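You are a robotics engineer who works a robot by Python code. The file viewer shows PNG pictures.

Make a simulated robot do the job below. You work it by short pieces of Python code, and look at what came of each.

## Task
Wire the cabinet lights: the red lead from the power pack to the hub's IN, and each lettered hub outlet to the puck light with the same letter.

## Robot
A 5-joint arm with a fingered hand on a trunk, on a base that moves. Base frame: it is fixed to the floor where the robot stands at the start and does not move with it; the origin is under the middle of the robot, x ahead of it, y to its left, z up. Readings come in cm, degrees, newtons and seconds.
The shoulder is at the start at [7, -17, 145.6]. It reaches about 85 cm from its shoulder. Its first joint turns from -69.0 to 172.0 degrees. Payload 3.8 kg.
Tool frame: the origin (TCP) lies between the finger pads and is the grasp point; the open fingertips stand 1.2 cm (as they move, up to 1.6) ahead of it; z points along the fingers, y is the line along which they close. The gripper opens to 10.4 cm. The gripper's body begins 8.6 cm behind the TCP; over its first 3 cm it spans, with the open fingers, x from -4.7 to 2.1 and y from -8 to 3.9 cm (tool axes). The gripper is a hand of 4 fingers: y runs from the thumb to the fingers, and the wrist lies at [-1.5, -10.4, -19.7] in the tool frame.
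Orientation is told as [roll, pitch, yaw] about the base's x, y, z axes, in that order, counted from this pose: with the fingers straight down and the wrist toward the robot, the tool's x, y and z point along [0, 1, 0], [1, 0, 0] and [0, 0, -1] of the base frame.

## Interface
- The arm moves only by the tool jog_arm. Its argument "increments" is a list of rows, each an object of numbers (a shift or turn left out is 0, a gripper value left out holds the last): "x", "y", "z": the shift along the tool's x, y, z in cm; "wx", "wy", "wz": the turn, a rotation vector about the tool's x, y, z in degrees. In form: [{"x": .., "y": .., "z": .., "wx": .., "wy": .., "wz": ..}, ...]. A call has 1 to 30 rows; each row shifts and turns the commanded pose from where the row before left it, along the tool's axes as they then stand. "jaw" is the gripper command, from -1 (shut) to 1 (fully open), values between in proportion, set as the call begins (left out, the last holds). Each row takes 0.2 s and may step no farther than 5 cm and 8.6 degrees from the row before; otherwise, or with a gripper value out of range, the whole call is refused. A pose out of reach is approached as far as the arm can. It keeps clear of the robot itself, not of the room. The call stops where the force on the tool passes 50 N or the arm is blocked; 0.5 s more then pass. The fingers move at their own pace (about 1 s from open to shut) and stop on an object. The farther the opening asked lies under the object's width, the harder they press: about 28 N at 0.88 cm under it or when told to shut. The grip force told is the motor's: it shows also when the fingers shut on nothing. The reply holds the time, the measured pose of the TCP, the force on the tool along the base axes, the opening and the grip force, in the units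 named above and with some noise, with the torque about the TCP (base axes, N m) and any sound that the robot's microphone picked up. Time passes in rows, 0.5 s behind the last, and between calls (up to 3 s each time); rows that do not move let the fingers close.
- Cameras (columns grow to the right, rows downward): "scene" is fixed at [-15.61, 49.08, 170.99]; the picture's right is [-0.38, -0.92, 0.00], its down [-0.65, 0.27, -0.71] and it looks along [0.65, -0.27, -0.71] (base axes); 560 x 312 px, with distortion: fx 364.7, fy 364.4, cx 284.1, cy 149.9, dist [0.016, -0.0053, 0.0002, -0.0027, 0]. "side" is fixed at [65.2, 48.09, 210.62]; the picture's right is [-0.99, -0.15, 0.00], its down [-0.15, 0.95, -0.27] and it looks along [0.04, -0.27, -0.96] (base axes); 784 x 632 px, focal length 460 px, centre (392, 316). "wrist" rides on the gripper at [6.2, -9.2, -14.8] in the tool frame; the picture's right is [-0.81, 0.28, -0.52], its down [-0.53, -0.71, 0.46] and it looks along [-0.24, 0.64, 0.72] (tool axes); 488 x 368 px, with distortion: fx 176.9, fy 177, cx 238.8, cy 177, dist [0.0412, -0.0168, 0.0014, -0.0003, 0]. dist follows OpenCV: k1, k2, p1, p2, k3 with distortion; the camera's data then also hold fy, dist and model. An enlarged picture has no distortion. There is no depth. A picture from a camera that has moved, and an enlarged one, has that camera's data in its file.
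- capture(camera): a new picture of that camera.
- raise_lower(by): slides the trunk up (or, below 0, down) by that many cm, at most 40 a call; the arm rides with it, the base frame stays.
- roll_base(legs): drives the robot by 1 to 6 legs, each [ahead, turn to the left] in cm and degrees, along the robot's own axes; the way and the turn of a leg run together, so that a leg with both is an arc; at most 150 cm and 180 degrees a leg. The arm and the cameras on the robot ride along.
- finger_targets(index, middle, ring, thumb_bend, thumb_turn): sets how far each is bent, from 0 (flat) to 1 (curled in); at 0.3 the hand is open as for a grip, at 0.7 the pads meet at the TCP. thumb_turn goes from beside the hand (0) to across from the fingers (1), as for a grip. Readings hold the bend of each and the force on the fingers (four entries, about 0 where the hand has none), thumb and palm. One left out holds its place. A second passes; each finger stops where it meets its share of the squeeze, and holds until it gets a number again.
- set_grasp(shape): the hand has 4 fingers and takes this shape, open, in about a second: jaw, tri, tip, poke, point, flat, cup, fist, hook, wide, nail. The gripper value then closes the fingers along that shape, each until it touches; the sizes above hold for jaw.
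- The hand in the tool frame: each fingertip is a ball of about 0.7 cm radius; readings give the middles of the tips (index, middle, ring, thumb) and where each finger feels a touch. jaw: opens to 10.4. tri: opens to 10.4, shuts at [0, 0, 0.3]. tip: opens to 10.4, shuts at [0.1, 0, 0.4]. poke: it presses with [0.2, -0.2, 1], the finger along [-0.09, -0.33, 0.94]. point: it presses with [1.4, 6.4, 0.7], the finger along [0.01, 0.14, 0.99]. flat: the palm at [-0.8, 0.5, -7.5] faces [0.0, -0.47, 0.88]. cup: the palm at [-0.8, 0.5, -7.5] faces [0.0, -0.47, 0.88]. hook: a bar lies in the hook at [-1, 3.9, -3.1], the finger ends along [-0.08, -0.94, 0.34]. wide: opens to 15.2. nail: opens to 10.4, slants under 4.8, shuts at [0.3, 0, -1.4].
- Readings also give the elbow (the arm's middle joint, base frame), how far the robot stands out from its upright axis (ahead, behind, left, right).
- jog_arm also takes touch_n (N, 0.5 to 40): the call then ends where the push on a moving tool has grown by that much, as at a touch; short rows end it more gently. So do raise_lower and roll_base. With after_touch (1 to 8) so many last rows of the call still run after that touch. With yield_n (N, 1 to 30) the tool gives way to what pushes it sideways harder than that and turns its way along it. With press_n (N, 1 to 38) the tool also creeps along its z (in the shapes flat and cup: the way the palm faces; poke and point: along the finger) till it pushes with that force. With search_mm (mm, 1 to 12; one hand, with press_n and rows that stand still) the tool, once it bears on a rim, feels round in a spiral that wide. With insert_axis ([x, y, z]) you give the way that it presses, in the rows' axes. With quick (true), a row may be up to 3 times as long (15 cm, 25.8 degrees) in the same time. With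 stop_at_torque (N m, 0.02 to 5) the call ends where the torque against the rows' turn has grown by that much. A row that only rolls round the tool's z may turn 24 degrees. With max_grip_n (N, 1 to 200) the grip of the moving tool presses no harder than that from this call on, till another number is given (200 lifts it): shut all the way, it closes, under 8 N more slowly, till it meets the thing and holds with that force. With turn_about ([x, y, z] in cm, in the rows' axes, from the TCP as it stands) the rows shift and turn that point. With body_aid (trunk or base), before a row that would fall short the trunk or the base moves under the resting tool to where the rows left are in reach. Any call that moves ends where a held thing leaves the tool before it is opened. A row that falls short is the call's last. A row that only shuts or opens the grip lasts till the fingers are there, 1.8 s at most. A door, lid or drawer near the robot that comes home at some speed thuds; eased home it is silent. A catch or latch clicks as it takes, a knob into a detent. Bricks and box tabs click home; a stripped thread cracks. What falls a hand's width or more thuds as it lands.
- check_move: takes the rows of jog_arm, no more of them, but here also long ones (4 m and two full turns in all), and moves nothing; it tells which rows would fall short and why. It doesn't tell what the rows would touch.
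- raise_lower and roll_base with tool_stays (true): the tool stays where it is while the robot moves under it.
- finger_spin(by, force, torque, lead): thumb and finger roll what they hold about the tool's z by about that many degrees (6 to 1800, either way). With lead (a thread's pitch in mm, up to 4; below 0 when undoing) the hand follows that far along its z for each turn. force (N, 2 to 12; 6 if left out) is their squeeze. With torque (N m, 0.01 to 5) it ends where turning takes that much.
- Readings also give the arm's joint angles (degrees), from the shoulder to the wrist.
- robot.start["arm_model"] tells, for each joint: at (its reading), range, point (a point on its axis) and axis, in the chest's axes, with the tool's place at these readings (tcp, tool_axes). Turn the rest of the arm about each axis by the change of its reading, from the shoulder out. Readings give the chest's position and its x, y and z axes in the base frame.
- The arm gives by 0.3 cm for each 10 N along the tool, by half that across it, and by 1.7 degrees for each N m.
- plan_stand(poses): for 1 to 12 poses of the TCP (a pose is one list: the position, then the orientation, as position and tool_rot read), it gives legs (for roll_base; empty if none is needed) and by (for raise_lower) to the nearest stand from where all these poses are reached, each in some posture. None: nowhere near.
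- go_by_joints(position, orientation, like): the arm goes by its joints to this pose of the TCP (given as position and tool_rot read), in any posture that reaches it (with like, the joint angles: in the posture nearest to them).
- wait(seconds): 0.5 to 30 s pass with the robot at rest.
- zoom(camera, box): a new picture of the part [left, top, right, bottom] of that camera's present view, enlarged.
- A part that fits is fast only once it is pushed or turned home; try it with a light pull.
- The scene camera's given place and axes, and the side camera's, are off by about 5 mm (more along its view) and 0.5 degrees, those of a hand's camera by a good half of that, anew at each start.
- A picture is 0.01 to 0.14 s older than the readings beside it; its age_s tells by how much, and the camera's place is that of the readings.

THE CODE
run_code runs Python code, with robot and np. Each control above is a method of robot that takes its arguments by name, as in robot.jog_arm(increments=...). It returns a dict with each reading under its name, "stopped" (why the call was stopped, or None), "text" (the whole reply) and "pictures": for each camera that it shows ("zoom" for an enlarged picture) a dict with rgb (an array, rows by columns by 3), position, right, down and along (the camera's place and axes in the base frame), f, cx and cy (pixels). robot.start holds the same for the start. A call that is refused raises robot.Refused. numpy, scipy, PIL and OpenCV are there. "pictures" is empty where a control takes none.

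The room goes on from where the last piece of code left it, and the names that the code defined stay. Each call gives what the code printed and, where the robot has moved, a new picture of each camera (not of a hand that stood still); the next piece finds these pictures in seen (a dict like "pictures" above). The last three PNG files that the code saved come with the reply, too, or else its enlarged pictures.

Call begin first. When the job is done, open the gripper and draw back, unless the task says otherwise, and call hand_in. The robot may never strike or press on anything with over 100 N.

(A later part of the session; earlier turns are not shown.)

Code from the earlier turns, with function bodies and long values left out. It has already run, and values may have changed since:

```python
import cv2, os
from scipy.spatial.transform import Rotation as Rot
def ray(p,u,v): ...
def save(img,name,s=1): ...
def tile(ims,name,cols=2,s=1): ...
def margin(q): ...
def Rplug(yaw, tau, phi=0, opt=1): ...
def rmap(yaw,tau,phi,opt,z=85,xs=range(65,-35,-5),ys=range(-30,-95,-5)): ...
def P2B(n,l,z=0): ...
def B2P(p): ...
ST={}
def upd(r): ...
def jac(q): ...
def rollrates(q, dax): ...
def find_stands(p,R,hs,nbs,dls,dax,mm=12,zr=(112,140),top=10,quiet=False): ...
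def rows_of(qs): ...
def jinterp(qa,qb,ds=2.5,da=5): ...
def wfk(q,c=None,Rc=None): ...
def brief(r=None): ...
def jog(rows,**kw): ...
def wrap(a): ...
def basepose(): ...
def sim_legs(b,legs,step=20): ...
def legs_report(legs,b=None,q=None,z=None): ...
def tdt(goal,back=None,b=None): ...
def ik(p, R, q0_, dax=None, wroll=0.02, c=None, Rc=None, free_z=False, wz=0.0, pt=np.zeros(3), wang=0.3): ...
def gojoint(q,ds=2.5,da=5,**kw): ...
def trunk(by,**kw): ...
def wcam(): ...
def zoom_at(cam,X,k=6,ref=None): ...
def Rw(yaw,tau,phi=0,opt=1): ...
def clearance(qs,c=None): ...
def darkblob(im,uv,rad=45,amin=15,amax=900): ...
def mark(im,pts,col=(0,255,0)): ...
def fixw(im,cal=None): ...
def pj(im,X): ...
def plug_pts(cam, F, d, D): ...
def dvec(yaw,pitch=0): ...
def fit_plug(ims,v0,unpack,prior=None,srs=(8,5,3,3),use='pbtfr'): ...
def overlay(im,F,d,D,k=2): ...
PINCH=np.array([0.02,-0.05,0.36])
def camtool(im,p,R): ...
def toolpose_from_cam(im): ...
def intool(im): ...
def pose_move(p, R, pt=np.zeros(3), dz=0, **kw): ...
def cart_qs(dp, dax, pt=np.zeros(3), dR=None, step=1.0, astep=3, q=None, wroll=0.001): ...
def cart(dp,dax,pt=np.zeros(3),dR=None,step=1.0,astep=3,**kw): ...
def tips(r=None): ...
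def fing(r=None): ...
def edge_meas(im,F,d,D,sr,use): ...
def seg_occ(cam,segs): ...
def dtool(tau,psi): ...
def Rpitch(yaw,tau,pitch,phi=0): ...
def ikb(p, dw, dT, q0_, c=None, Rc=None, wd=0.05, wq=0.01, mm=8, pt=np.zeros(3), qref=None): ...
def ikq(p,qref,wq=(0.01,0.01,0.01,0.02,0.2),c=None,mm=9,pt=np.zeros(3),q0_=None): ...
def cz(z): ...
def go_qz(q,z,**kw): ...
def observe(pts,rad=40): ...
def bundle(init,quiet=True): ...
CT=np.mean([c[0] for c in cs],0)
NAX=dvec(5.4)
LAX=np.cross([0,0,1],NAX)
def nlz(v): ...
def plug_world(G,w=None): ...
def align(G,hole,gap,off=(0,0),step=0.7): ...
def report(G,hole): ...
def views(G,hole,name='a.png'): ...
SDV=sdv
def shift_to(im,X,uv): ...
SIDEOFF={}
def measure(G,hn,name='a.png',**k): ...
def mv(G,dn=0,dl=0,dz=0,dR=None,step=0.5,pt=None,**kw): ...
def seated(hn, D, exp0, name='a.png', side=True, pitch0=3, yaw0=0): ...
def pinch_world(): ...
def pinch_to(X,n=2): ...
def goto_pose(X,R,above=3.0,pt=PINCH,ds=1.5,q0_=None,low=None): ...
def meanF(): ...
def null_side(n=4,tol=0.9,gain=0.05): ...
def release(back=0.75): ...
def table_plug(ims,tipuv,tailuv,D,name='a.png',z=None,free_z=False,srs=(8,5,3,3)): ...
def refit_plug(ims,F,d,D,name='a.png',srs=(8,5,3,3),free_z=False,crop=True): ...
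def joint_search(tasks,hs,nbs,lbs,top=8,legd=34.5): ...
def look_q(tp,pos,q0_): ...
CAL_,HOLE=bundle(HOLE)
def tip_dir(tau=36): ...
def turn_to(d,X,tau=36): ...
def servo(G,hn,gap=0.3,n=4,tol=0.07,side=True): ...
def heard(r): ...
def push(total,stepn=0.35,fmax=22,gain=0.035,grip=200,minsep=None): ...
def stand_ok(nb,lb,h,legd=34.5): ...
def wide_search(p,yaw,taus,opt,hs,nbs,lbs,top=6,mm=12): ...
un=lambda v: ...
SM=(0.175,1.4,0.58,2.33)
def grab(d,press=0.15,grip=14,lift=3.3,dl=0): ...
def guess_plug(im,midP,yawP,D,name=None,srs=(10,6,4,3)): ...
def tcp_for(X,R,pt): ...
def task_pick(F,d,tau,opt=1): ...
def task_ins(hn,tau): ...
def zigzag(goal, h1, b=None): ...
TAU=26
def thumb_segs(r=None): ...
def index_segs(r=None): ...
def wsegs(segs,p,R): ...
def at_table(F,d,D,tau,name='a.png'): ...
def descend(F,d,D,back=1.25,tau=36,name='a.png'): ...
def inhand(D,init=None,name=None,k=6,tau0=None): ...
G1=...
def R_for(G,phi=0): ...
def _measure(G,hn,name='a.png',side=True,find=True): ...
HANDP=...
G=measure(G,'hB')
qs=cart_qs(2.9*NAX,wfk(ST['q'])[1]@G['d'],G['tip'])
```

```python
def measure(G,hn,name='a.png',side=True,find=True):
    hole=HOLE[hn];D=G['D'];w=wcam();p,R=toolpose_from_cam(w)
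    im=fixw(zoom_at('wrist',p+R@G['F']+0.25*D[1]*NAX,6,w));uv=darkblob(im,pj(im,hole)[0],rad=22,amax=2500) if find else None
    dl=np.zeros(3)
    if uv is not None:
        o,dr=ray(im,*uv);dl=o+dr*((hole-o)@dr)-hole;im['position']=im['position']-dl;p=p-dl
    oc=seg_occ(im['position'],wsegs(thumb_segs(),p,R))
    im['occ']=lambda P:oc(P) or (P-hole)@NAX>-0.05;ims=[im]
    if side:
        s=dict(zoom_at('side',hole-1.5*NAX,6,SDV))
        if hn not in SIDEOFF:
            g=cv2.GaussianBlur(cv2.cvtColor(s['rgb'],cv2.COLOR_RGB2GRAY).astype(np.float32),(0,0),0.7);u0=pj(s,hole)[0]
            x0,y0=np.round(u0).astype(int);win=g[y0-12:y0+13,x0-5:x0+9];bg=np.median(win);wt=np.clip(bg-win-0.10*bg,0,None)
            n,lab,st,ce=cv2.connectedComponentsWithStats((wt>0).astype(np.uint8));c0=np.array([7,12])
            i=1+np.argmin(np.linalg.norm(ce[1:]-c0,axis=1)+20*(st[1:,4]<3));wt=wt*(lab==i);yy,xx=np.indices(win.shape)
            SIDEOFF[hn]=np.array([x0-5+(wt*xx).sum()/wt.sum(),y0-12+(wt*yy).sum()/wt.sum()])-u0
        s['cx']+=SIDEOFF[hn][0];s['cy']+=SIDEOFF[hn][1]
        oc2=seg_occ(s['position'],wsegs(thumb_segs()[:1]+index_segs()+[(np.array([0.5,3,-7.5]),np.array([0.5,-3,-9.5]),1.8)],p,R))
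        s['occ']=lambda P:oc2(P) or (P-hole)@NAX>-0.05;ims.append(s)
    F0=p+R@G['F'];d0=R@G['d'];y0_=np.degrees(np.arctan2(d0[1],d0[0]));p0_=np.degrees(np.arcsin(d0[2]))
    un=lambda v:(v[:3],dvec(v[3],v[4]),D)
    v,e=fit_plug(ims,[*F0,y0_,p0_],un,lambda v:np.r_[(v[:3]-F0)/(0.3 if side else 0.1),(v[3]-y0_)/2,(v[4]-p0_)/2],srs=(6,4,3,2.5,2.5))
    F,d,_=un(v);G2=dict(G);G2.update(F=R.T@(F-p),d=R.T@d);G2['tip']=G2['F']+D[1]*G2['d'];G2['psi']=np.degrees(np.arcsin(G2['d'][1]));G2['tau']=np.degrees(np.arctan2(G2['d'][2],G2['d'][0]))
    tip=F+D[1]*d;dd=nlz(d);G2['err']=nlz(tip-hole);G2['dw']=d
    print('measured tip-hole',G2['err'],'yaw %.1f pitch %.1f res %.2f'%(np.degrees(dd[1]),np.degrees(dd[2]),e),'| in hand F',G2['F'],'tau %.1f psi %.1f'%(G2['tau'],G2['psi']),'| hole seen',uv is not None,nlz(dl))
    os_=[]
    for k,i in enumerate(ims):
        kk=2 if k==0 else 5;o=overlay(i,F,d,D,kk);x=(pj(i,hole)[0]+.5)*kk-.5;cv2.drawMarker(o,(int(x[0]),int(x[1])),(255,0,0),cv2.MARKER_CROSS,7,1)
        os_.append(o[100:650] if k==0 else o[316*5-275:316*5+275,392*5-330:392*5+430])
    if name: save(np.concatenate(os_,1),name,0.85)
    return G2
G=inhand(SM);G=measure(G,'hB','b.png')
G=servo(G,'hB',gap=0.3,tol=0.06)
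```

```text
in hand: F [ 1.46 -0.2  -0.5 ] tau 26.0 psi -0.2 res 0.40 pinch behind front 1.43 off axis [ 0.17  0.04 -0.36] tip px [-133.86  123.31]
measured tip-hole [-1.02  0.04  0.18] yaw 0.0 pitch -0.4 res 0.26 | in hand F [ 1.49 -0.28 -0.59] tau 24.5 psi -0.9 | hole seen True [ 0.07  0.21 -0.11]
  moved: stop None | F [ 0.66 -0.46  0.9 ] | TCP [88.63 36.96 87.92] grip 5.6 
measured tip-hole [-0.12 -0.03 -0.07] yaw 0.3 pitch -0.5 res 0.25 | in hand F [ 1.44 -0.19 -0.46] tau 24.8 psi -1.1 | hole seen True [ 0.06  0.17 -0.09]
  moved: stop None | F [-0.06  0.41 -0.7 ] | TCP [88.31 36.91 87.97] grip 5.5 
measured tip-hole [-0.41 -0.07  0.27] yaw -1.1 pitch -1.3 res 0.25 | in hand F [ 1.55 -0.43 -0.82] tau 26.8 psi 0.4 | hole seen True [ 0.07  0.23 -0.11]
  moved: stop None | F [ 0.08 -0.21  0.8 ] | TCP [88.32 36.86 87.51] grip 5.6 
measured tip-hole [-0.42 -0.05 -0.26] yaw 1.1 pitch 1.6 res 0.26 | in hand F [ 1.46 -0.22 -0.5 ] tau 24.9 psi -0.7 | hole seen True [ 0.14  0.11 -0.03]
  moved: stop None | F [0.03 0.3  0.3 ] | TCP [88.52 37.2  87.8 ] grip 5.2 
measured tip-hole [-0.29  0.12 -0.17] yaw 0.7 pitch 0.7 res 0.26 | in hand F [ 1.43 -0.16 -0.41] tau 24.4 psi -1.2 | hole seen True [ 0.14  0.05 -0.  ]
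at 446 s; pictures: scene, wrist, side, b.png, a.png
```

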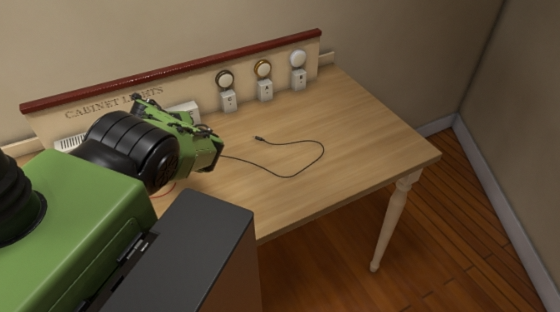

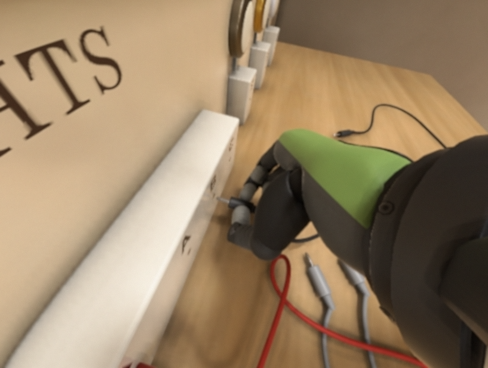

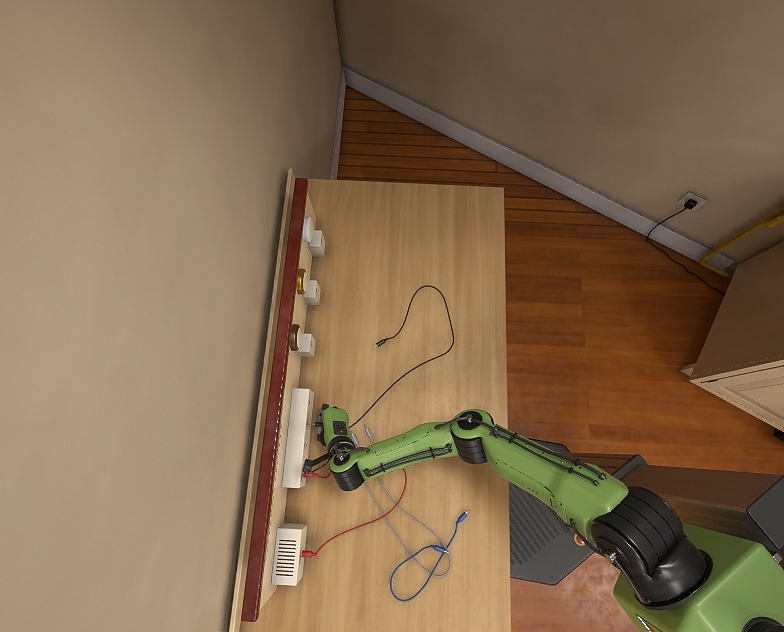

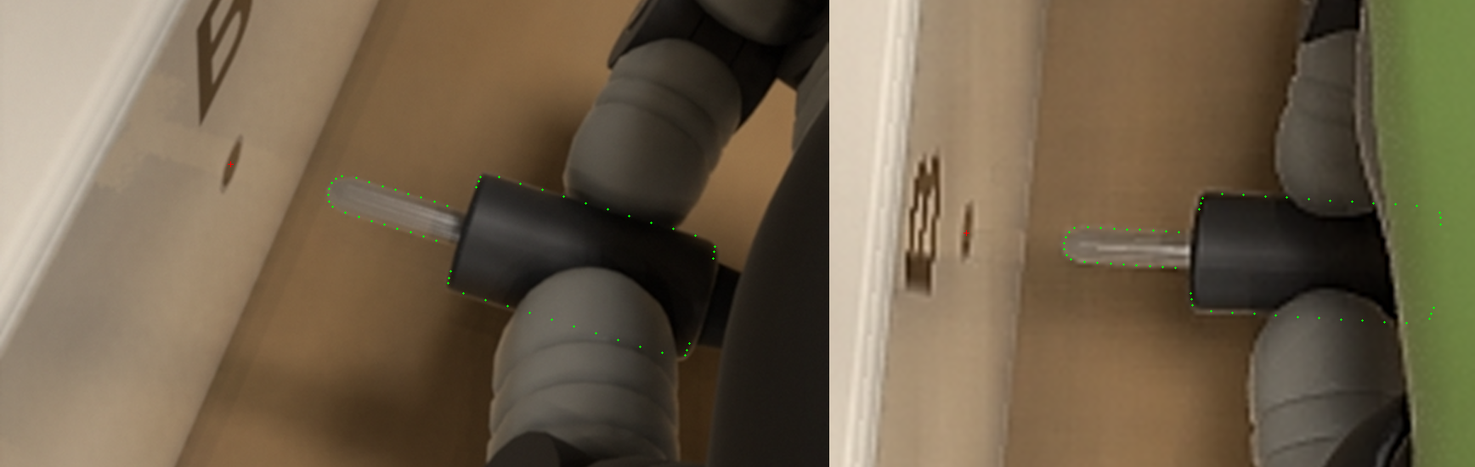

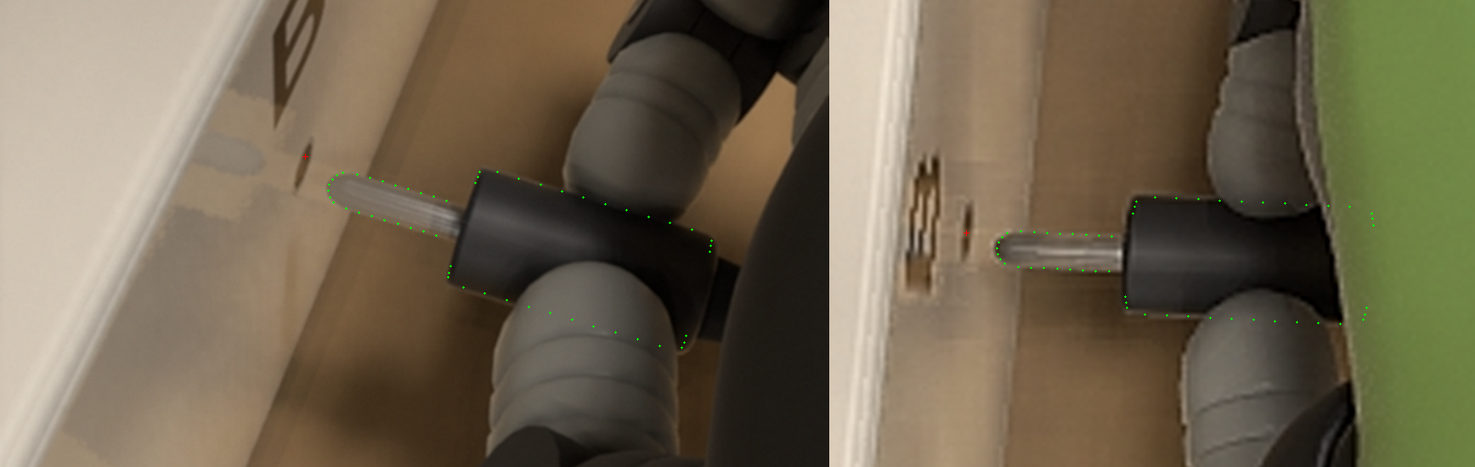

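```python
def find_hole(im,hole,rh,rad=24,dbg=None):
    g=cv2.GaussianBlur(cv2.cvtColor(im['rgb'],cv2.COLOR_RGB2GRAY).astype(np.float32),(0,0),0.6)
    u0=pj(im,hole)[0];a=np.linspace(0,2*np.pi,48,endpoint=False)
    E=pj(im,hole+rh*(np.outer(np.cos(a),LAX)+np.outer(np.sin(a),[0,0,1])))-u0
    wdt=2*np.sqrt(2*np.linalg.eigvalsh(np.cov(E.T))[0]);k=int(wdt+6)|1
    bg=cv2.morphologyEx(g,cv2.MORPH_CLOSE,cv2.getStructuringElement(cv2.MORPH_ELLIPSE,(k,k)))
    dk=np.clip((1-g/bg-0.04)/0.16,0,1)
    h=int(np.abs(E).max())+6;ss=8;T=np.zeros(((2*h+1)*ss,(2*h+1)*ss),np.uint8)
    cv2.fillPoly(T,[np.round((E+h+0.5)*ss-0.5).astype(np.int32)],255);T=cv2.GaussianBlur(cv2.resize(T.astype(np.float32)/255,(2*h+1,2*h+1),interpolation=cv2.INTER_AREA),(0,0),0.7)
    ring=cv2.dilate(T,np.ones((7,7)))-T;K=T/T.sum()-ring/ring.sum()
    sc_=cv2.filter2D(dk,-1,K);x0,y0=np.round(u0).astype(int)
    if min(x0,y0)<rad+2 or x0>g.shape[1]-rad-3 or y0>g.shape[0]-rad-3: return None
    win=sc_[y0-rad:y0+rad+1,x0-rad:x0+rad+1];j,i=np.unravel_index(win.argmax(),win.shape);x,y=x0-rad+i,y0-rad+j
    if win.max()<0.3: return None
    pw=np.clip(sc_[y-5:y+6,x-5:x+6]-0.85*win.max(),0,None);yy,xx=np.indices(pw.shape)
    uv=np.array([x-5+(pw*xx).sum()/pw.sum(),y-5+(pw*yy).sum()/pw.sum()])
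    if dbg is not None:
        o=cv2.resize(im['rgb'][y-30:y+31,x-30:x+31],None,fx=6,fy=6,interpolation=cv2.INTER_CUBIC)
        for e in E[::2]: cv2.circle(o,tuple(np.round((e+uv-[x-30,y-30]+.5)*6-.5).astype(int)),1,(0,255,0),-1)
        dbg.append(o)
    return uv
_dark=darkblob
RH={k:(0.40 if k in('IN','OUT') else 0.25) for k in HOLE}
dbg=[]
im=fixw(zoom_at('wrist',HOLE['hB'],6));print(find_hole(im,HOLE['hB'],0.25,dbg=dbg),_dark(im,pj(im,HOLE['hB'])[0]),pj(im,HOLE['hB']))
for hn in ('hB','hA','hC','C','A','B'):
    s=zoom_at('side',HOLE[hn]-1.5*NAX,6,SDV);uv=find_hole(s,HOLE[hn],0.25,rad=7 if hn[0]=='h' else 9,dbg=dbg);print(hn,None if uv is None else uv-pj(s,HOLE[hn])[0])
tile(dbg,'a.png',4)
```

```text
[243.85 183.75] None [[254.53 177.87]]
hB [-0.63  2.39]
hA [0.14 1.76]
hC [-1.65  4.28]
C [3.98 3.96]
A [1.05 4.98]
B [-0.89  6.2 ]
at 446 s; pictures: a.png
```

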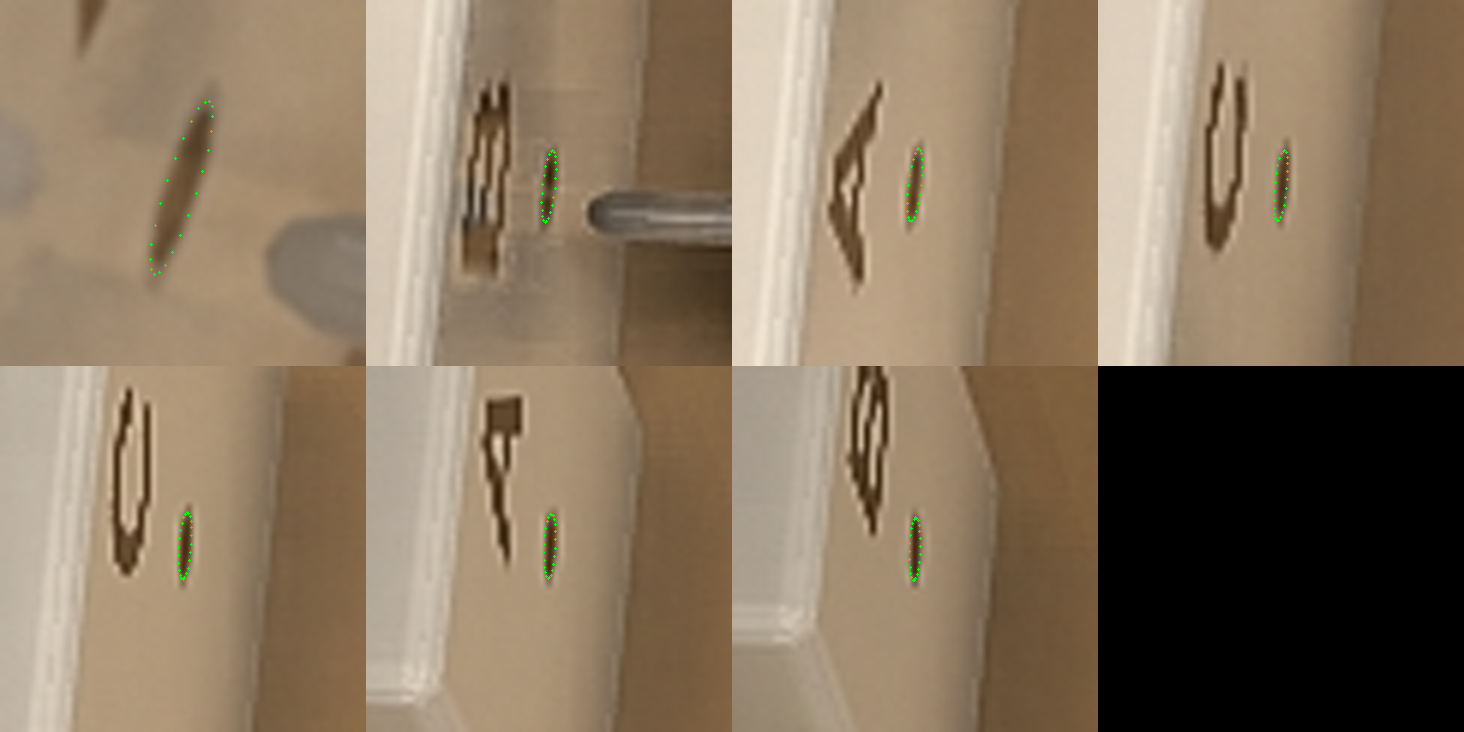

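```python
for hn in ('hB','hA','hC','C','A','B'):
    s=zoom_at('side',HOLE[hn]-1.5*NAX,6,SDV);SIDEOFF[hn]=find_hole(s,HOLE[hn],0.25,rad=7 if hn[0]=='h' else 9)-pj(s,HOLE[hn])[0]
CUR={'hn':'hB'}
def darkblob(im,uv,rad=45,amin=15,amax=900):
    if CUR['hn'] is None: return _dark(im,uv,rad,amin,amax)
    return find_hole(im,HOLE[CUR['hn']],RH[CUR['hn']],rad=22)
def servo(G,hn,gap=0.3,n=5,tol=0.07,side=True,gain=0.75):
    CUR['hn']=hn
    for k in range(n):
        e=G['err'];ang=np.degrees(np.cross(G['dw'],NAX))
        if abs(e[1])<tol and abs(e[2])<1.4*tol and abs(e[0]+gap)<0.25 and np.linalg.norm(ang)<2.5: break
        g=gain if np.hypot(e[1],e[2])<0.3 else 1
        mv(G,-gap-e[0] if abs(e[0]+gap)>0.2 else 0,-g*e[1],-g*e[2],dR=ang if np.linalg.norm(ang)>2.0 else None)
        G=measure(G,hn,side=side)
    return G
G=inhand(SM);G=measure(G,'hB','b.png');G=servo(G,'hB',gap=0.35,tol=0.05)
```

```text
in hand: F [ 1.18  0.4  -0.01] tau 37.0 psi 14.5 res 0.59 pinch behind front 1.64 off axis [ 0.43 -0.16 -0.51] tip px [-109.93  108.06]
measured tip-hole [-0.44 -0.93 -0.98] yaw -14.7 pitch -12.2 res 0.48 | in hand F [1.15 0.45 0.05] tau 37.3 psi 14.7 | hole seen True [ 0.13  0.14 -0.05]
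  moved: stop None | F [ 0.13 -0.72 -0.3 ] | TCP [88.14 37.55 88.3 ] grip 5.2 
measured tip-hole [-0.61  0.06  0.14] yaw 0.1 pitch -0.8 res 0.60 | in hand F [ 1.16  0.36 -0.04] tau 38.0 psi 14.4 | hole seen True [0.22 0.09 0.09]
  moved: stop None | F [-0.17 -0.79  0.  ] | TCP [88.44 37.29 88.22] grip 5.1 
measured tip-hole [-0.68  0.54  0.94] yaw 6.2 pitch 10.8 res 0.83 | in hand F [ 1.47 -0.11 -0.67] tau 27.6 psi 7.6 | hole seen True [0.14 0.09 0.04]
  moved: stop None | F [-0.27 -0.78 -0.2 ] | TCP [88.61 36.97 87.81] grip 5.5 
measured tip-hole [-0.32  0.25  0.86] yaw 7.6 pitch 14.2 res 0.46 | in hand F [ 1.66 -0.36 -1.08] tau 13.5 psi -0.1 | hole seen True [-0.01  0.11 -0.07]
  moved: stop None | F [-0.85 -0.52  0.4 ] | TCP [88.13 36.99 87.54] grip 6.1 
measured tip-hole [-0.5   0.17 -0.1 ] yaw 6.3 pitch 10.9 res 0.47 | in hand F [ 1.45 -0.09 -0.79] tau 2.3 psi -6.4 | hole seen False [0. 0. 0.]
  moved: stop None | F [-23.    -1.04  -4.  ] | TCP [88.54 37.51 87.53] grip 12.2 
measured tip-hole [ 0.2   0.4  -0.63] yaw 6.7 pitch 4.6 res 0.45 | in hand F [ 1.38 -0.09 -0.69] tau 3.6 psi -9.9 | hole seen False [0. 0. 0.]
at 455 s; pictures: scene, wrist, side, b.png, a.png
```

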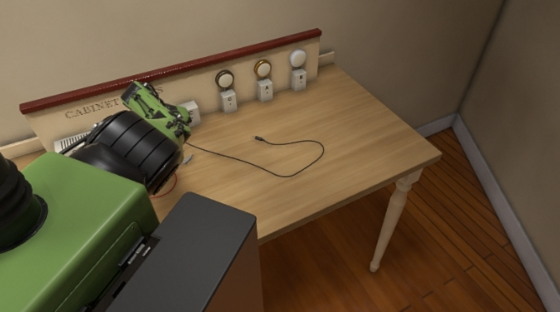

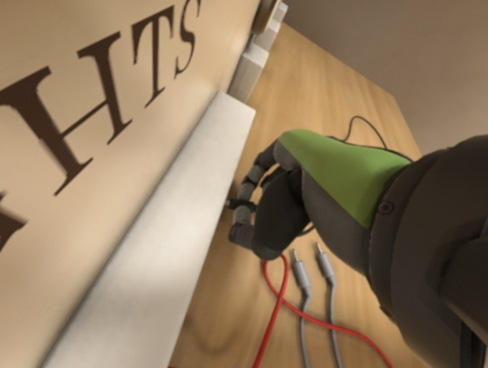

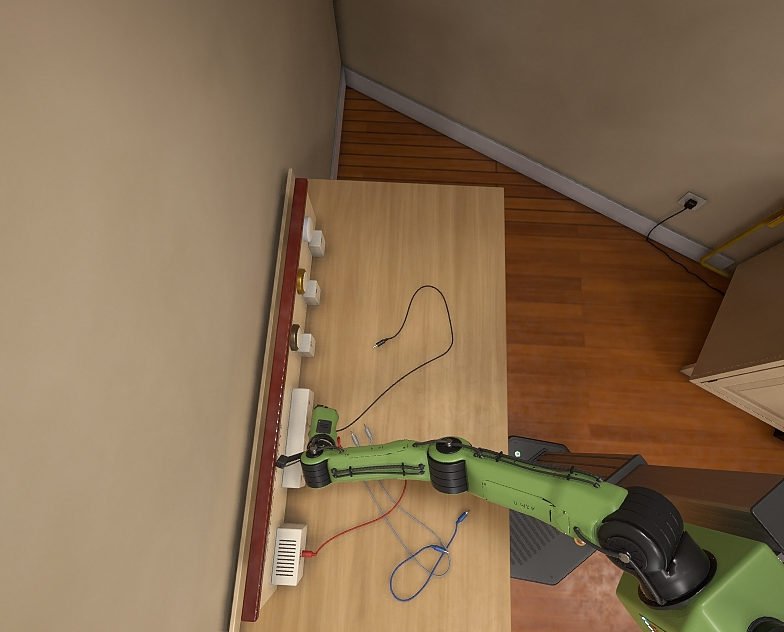

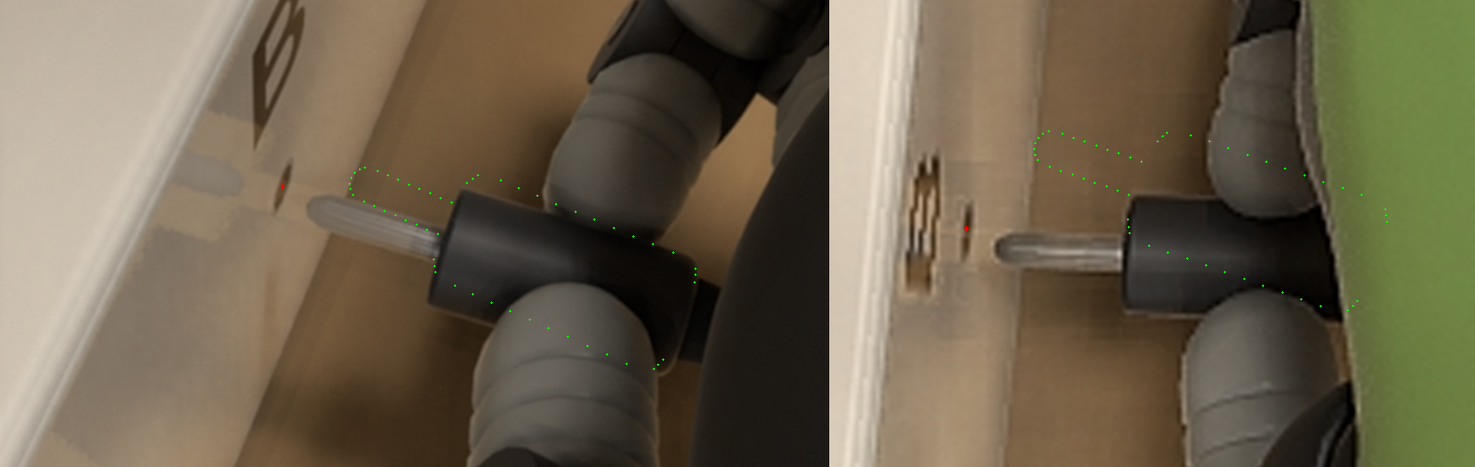

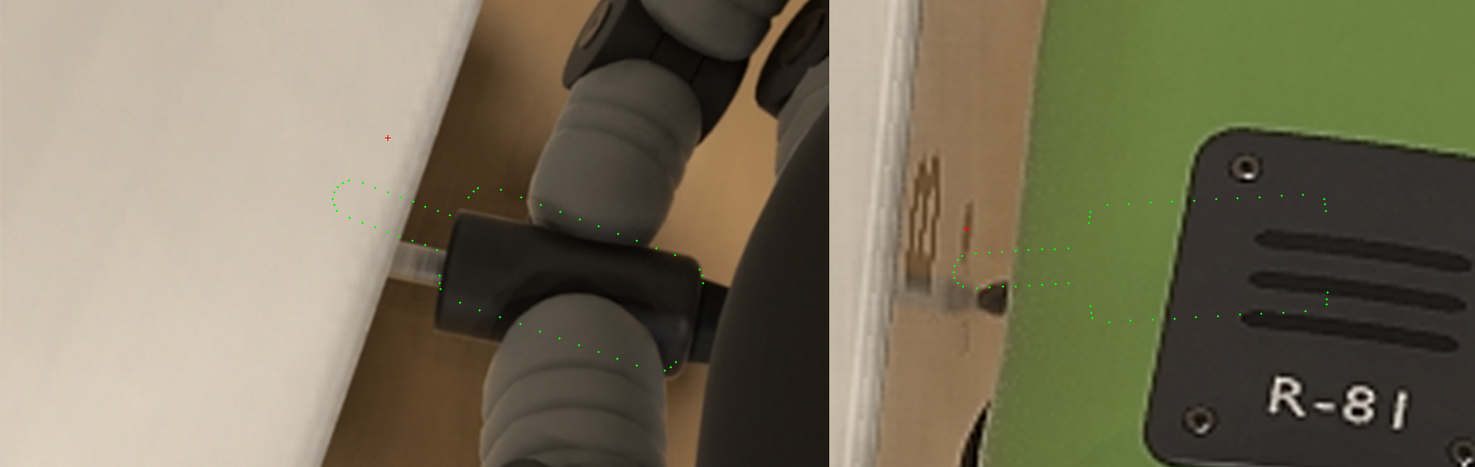

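```python
import inspect
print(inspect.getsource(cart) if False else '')
print(ST['q'], ST['c'], nlz(ST['p']))
r=cart(-2*NAX, wfk(ST['q'])[1]@dtool(25,0), pt=PINCH)
print(ST['r']['text'])
```

```text
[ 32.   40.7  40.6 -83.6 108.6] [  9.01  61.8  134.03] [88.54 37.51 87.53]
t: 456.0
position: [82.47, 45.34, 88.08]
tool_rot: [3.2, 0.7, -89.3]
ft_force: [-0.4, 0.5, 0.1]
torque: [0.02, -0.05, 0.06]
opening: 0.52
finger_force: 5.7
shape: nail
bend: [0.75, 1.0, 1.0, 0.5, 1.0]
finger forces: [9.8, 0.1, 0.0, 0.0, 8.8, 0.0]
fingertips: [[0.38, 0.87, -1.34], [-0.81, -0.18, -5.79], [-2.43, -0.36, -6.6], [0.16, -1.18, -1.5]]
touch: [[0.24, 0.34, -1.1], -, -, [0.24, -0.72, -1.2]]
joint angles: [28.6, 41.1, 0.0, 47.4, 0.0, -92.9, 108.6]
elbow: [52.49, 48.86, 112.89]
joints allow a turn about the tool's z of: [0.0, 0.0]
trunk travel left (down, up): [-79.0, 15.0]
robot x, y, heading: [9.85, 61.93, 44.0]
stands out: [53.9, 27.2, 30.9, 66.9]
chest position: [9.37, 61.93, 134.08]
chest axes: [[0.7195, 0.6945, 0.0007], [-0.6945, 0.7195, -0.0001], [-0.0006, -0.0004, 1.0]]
at 456 s; pictures: scene, wrist, side
```

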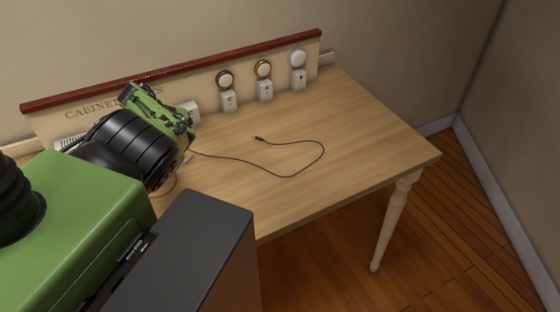

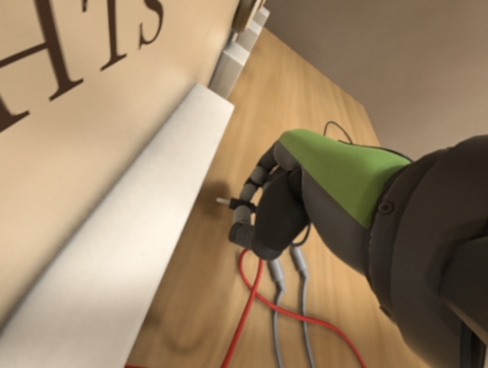

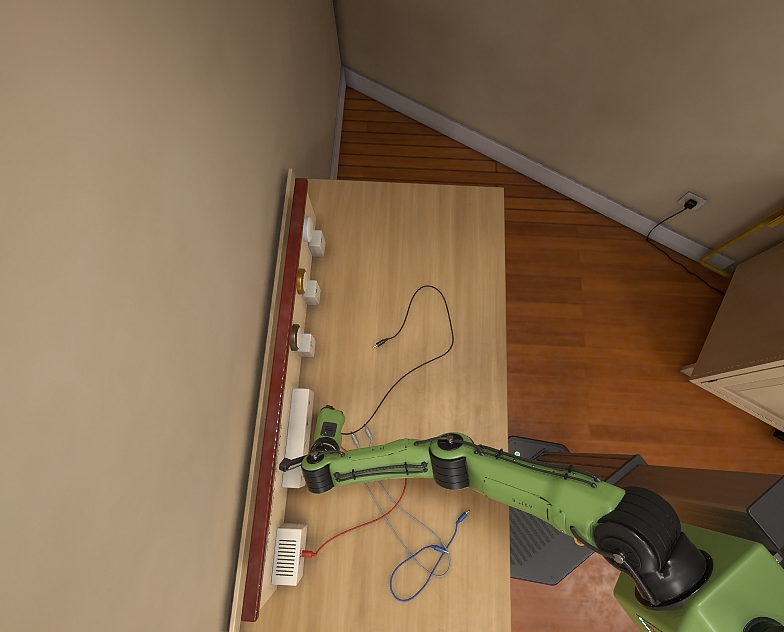

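```python
import inspect
def mkG(F,tau,psi,D):
    F=np.array(F,float);d=dtool(tau,psi);return dict(F=F,d=d,tau=tau,psi=psi,tip=F+D[1]*d,D=D)
G=mkG([1.45,-0.2,-0.5],25.5,-0.3,SM)
hole=HOLE['hB'];report(G,hole)
tip,d=plug_world(G);goal=hole-2.0*NAX+[0,0,0.2]
ax=np.cross(d,NAX);dR=ax/np.linalg.norm(ax)*np.degrees(np.arcsin(np.linalg.norm(ax)))
qs=cart_qs(goal-tip,wfk(ST['q'])[1]@G['d'],pt=G['tip'],dR=dR,step=0.7,astep=2)
print(qs[-1],[clearance([q]) for q in qs[::3]])
r=jog(rows_of(qs));brief();report(G,hole)
G2=inhand(SM,G,'a.png')
```

```text
tip-hole (n,l,z) [-2.28 -0.02 -0.98] yaw -4.3 pitch -22.5 roll 1 F [-0.35  0.54  0.1 ] stop None
[  6.99  44.33  72.35 -82.75 130.23] [array([ 95.06,  88.19, 107.95]), array([ 93.37,  88.5 , 107.37]), array([ 91.67,  88.81, 106.76]), array([ 89.97,  88.99, 106.11]), array([ 89.73,  89.03, 105.43])]
stop: None | P [86.91 36.3  88.15] | q [  6.6  44.3  73.2 -83.8 130.6] | F [0.3, 0.2, 0.3] T [-0.01, 0.01, 0.0] | open 0.53 grip 5.3 | base [ 15.98  60.77 134.  ] 37.9
tip-hole (n,l,z) [-2.15  0.25  0.24] yaw 0.1 pitch 0.3 roll 0 F [0.32 0.17 0.3 ] stop None
in hand: F [ 1.33 -0.38 -0.47] tau 26.3 psi -6.0 res 0.50 pinch behind front 1.40 off axis [ 0.18  0.07 -0.34] tip px [-134.37  142.94]
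at 459 s; pictures: scene, wrist, side, a.png
```

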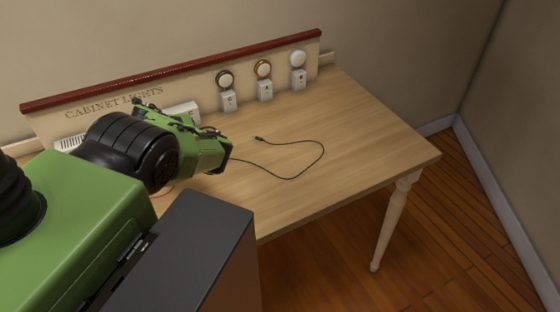

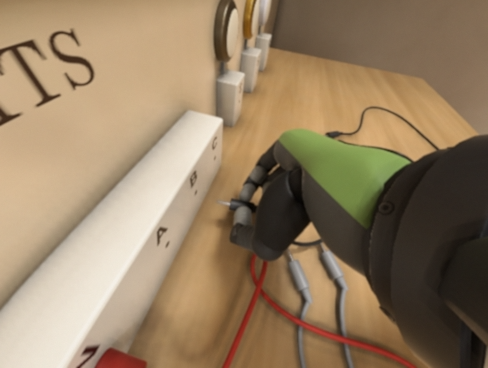

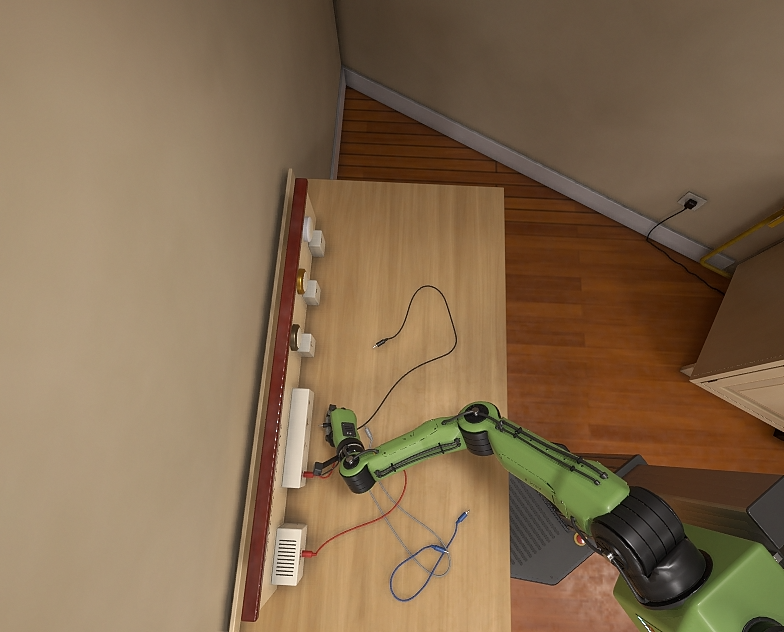

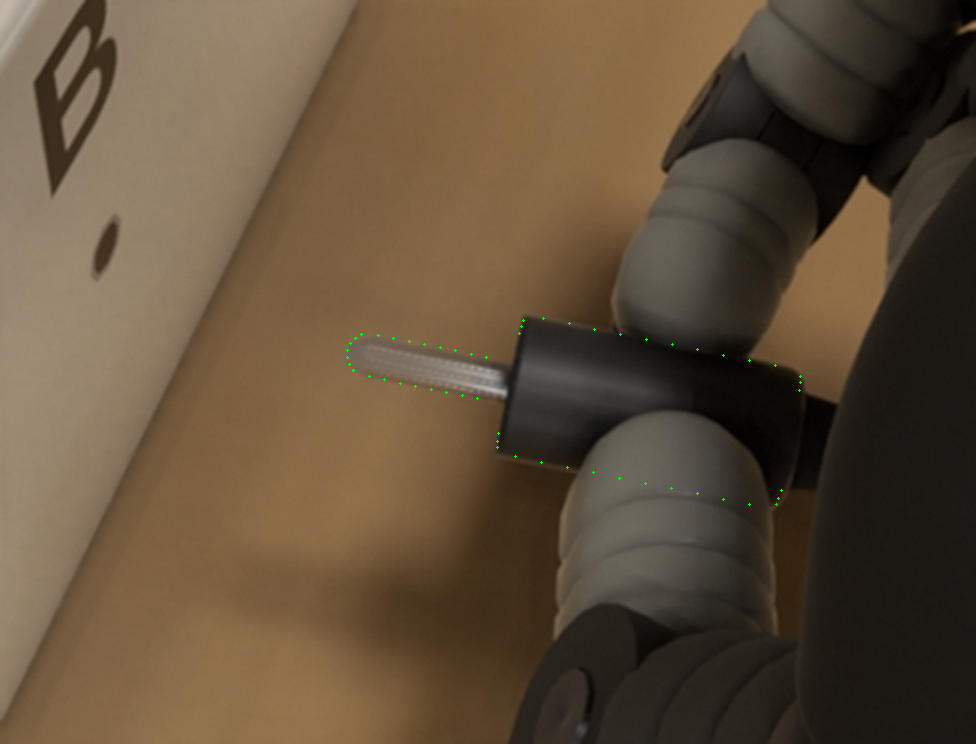

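```python
CUR['hn']='hB'
G3=measure(G2,'hB','a.png')
G4=measure(G3,'hB','b.png')
print(ST['r']['fingertips'],ST['r']['touch'])
s=zoom_at('side',HOLE['hB']-3*NAX,6,SDV)
save(cv2.resize(s['rgb'][166:466,242:542],None,fx=3,fy=3,interpolation=cv2.INTER_CUBIC),'c.png')
```

```text
measured tip-hole [-2.37  0.47  0.27] yaw 6.2 pitch 0.2 res 0.26 | in hand F [ 1.35 -0.42 -0.52] tau 25.7 psi -6.4 | hole seen True [ 0.11  0.15 -0.06]
measured tip-hole [-2.37  0.47  0.28] yaw 6.4 pitch 0.4 res 0.26 | in hand F [ 1.35 -0.42 -0.52] tau 25.4 psi -6.6 | hole seen True [ 0.11  0.15 -0.05]
[[0.45, 0.83, -1.34], [-0.81, -0.18, -5.79], [-2.5, -0.42, -6.5], [0.07, -1.25, -1.5]] [[0.21, 0.42, -1.2], None, None, [0.21, -0.74, -1.17]]
at 459 s; pictures: a.png, b.png, c.png
```

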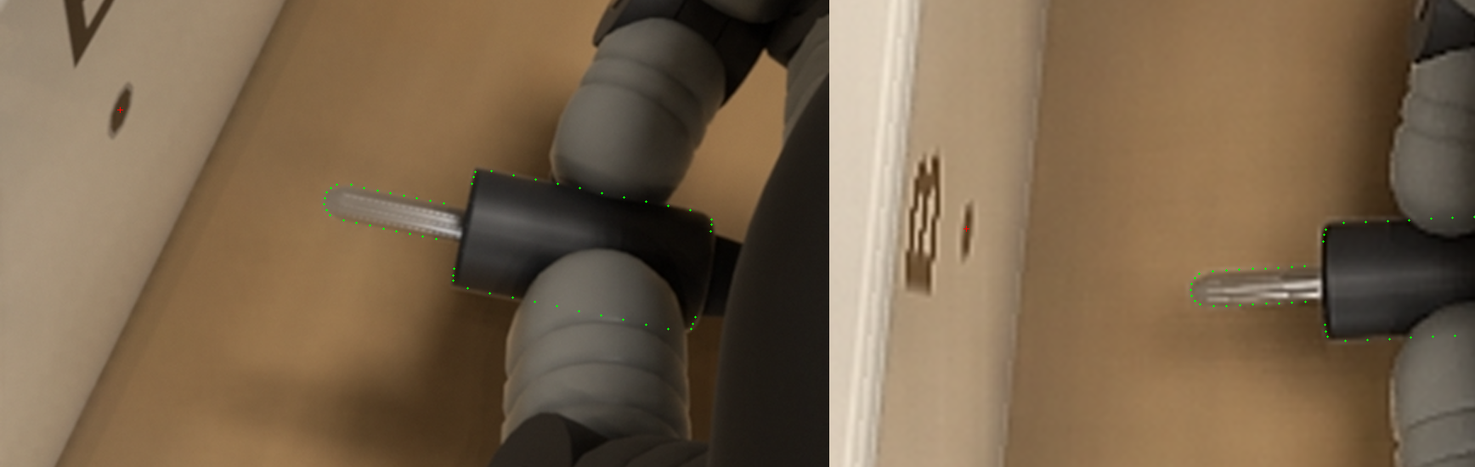

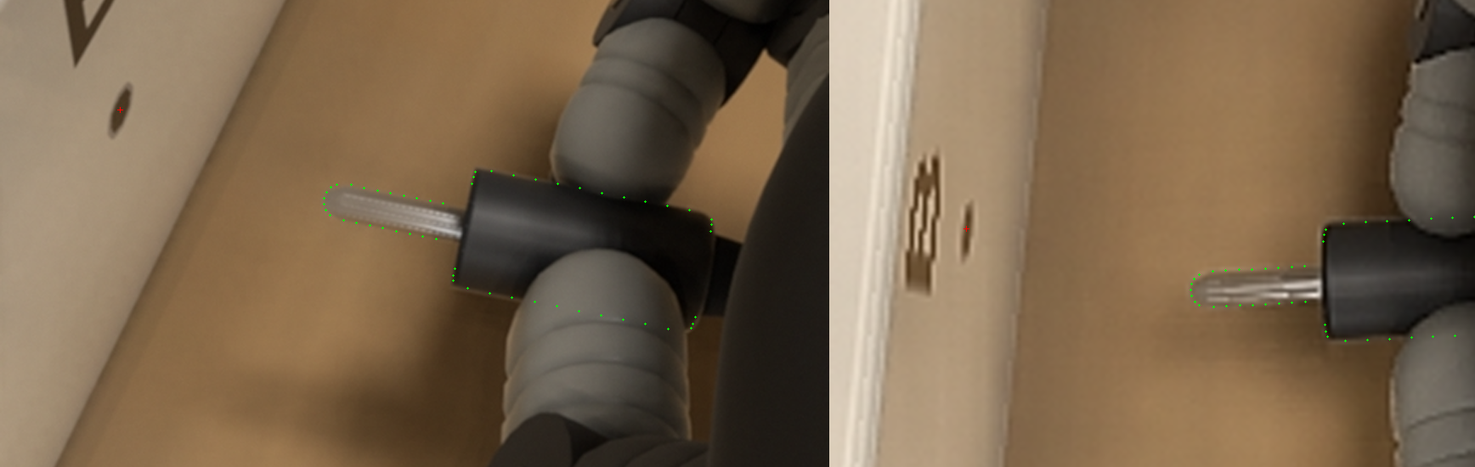

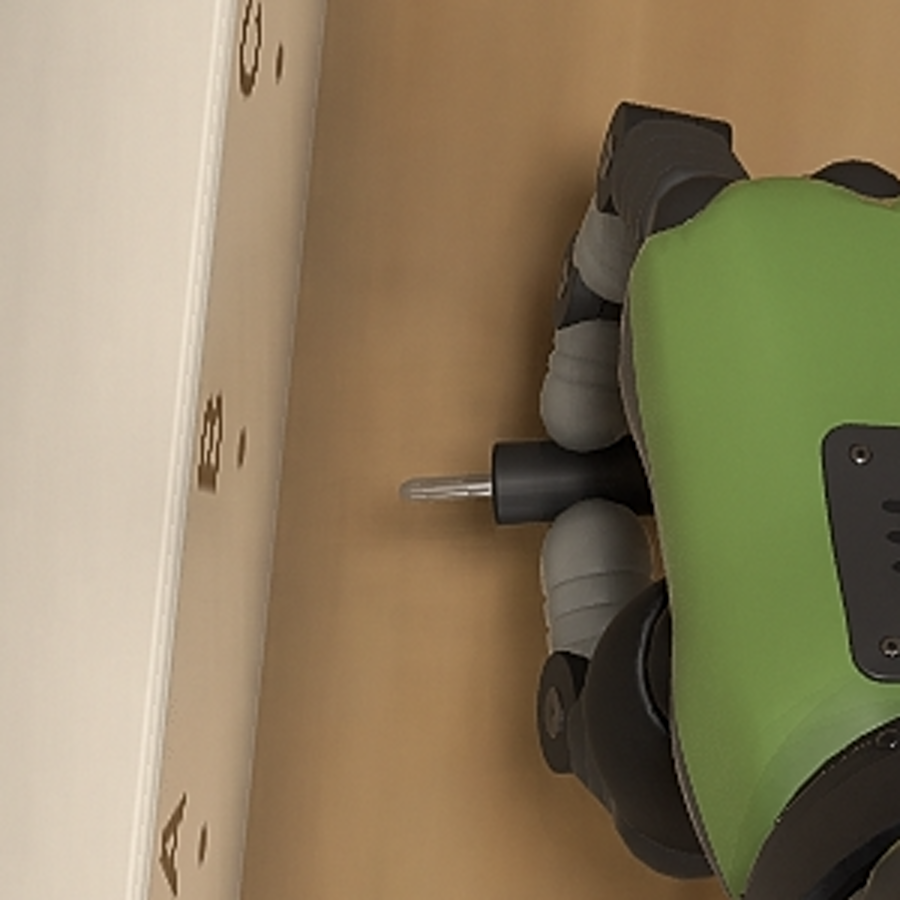

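```python
print(HANDP)
def handn(q,c=None):
    p,R=wfk(q) if c is None else wfk(q,c);return np.array([B2P(p+R@h) for h in HANDP])
G=G4
def step_to(G,hn,gap,off=(0,0),gain=1.0,maxang=4,angtol=1.5,touch=4,step=0.4):
    e=G['err'];ang=np.degrees(np.cross(G['dw'],NAX));a=np.linalg.norm(ang)
    if a>maxang: ang*=maxang/a
    dn=-gap-e[0]
    assert np.hypot(e[1]-off[0],e[2]-off[1])<1.5 and dn<4,e
    return mv(G,dn if abs(dn)>0.12 else 0,-gain*(e[1]-off[0]),-gain*(e[2]-off[1]),dR=ang if a>angtol else None,step=step,touch_n=touch)
def meas(G,hn,name='a.png',side=True):
    CUR['hn']=hn;G2=measure(G,hn,name,side=side)
    assert abs(G2['tau']-G['tau'])<4 and abs(G2['psi']-G['psi'])<4 and np.linalg.norm(G2['F']-G['F'])<0.35,'fit jumped'
    return G2
e=G['err'];ang=np.degrees(np.cross(G['dw'],NAX))
qs=cart_qs((1.4-e[0])*NAX-e[1]*LAX+[0,0,-e[2]],wfk(ST['q'])[1]@G['d'],pt=G['tip'],dR=ang)
print(qs[-1]);print(handn(qs[-1]))
print(handn(np.array([32,40.7,40.6,-83.6,108.6])))
```

```text
[[  0.3   0.   -0.6]
 [  0.3   4.3  -1.6]
 [  0.3  -4.5  -1.2]
 [  2.8   0.    0.2]
 [  8.5  -9.2 -14.8]
 [ -3.8   3.   -3.2]
 [  2.4   4.5  -7. ]
 [ -1.5 -10.4 -19.7]]
[ 19.58  42.25  56.55 -79.94 128.75]
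[[ 90.59  36.32  88.65]
 [ 89.6   32.05  89.19]
 [ 90.92  40.75  89.58]
 [ 93.17  35.95  88.98]
 [ 93.04  43.82 105.72]
 [ 85.42  33.94  89.02]
 [ 89.14  31.41  94.93]
 [ 82.16  46.45 106.05]]
[[ 89.57  36.96  87.83]
 [ 89.17  32.61  88.52]
 [ 89.77  41.4   88.74]
 [ 92.15  36.83  87.36]
 [ 96.37  44.68 103.56]
 [ 84.99  34.1   89.67]
 [ 90.52  31.94  94.12]
 [ 85.91  46.28 107.22]]
at 459 s; pictures: none, as the robot has not moved
```

```python
step_to(G,'hB',1.1,maxang=7);G=meas(G,'hB','a.png')
step_to(G,'hB',0.4);G=meas(G,'hB','b.png');print(ST['q'])
```

```text
moved: stop None | F [-0.08  0.21 -0.5 ] | TCP [87.68 36.96 88.13] grip 5.2 
measured tip-hole [-1.12  0.    0.15] yaw 0.4 pitch -0.1 res 0.29 | in hand F [ 1.36 -0.46 -0.58] tau 25.4 psi -7.3 | hole seen True [ 0.08  0.16 -0.07]
  moved: stop None | F [-0.03 -0.3  -0.1 ] | TCP [88.43 37.08 88.01] grip 6.1 
measured tip-hole [-0.38  0.1   0.1 ] yaw 0.4 pitch 0.0 res 0.26 | in hand F [ 1.35 -0.45 -0.56] tau 25.6 psi -7.3 | hole seen True [ 0.2   0.18 -0.07]
[ 15.   42.6  63.  -83.4 131. ]
at 462 s; pictures: scene, wrist, side, a.png, b.png
```

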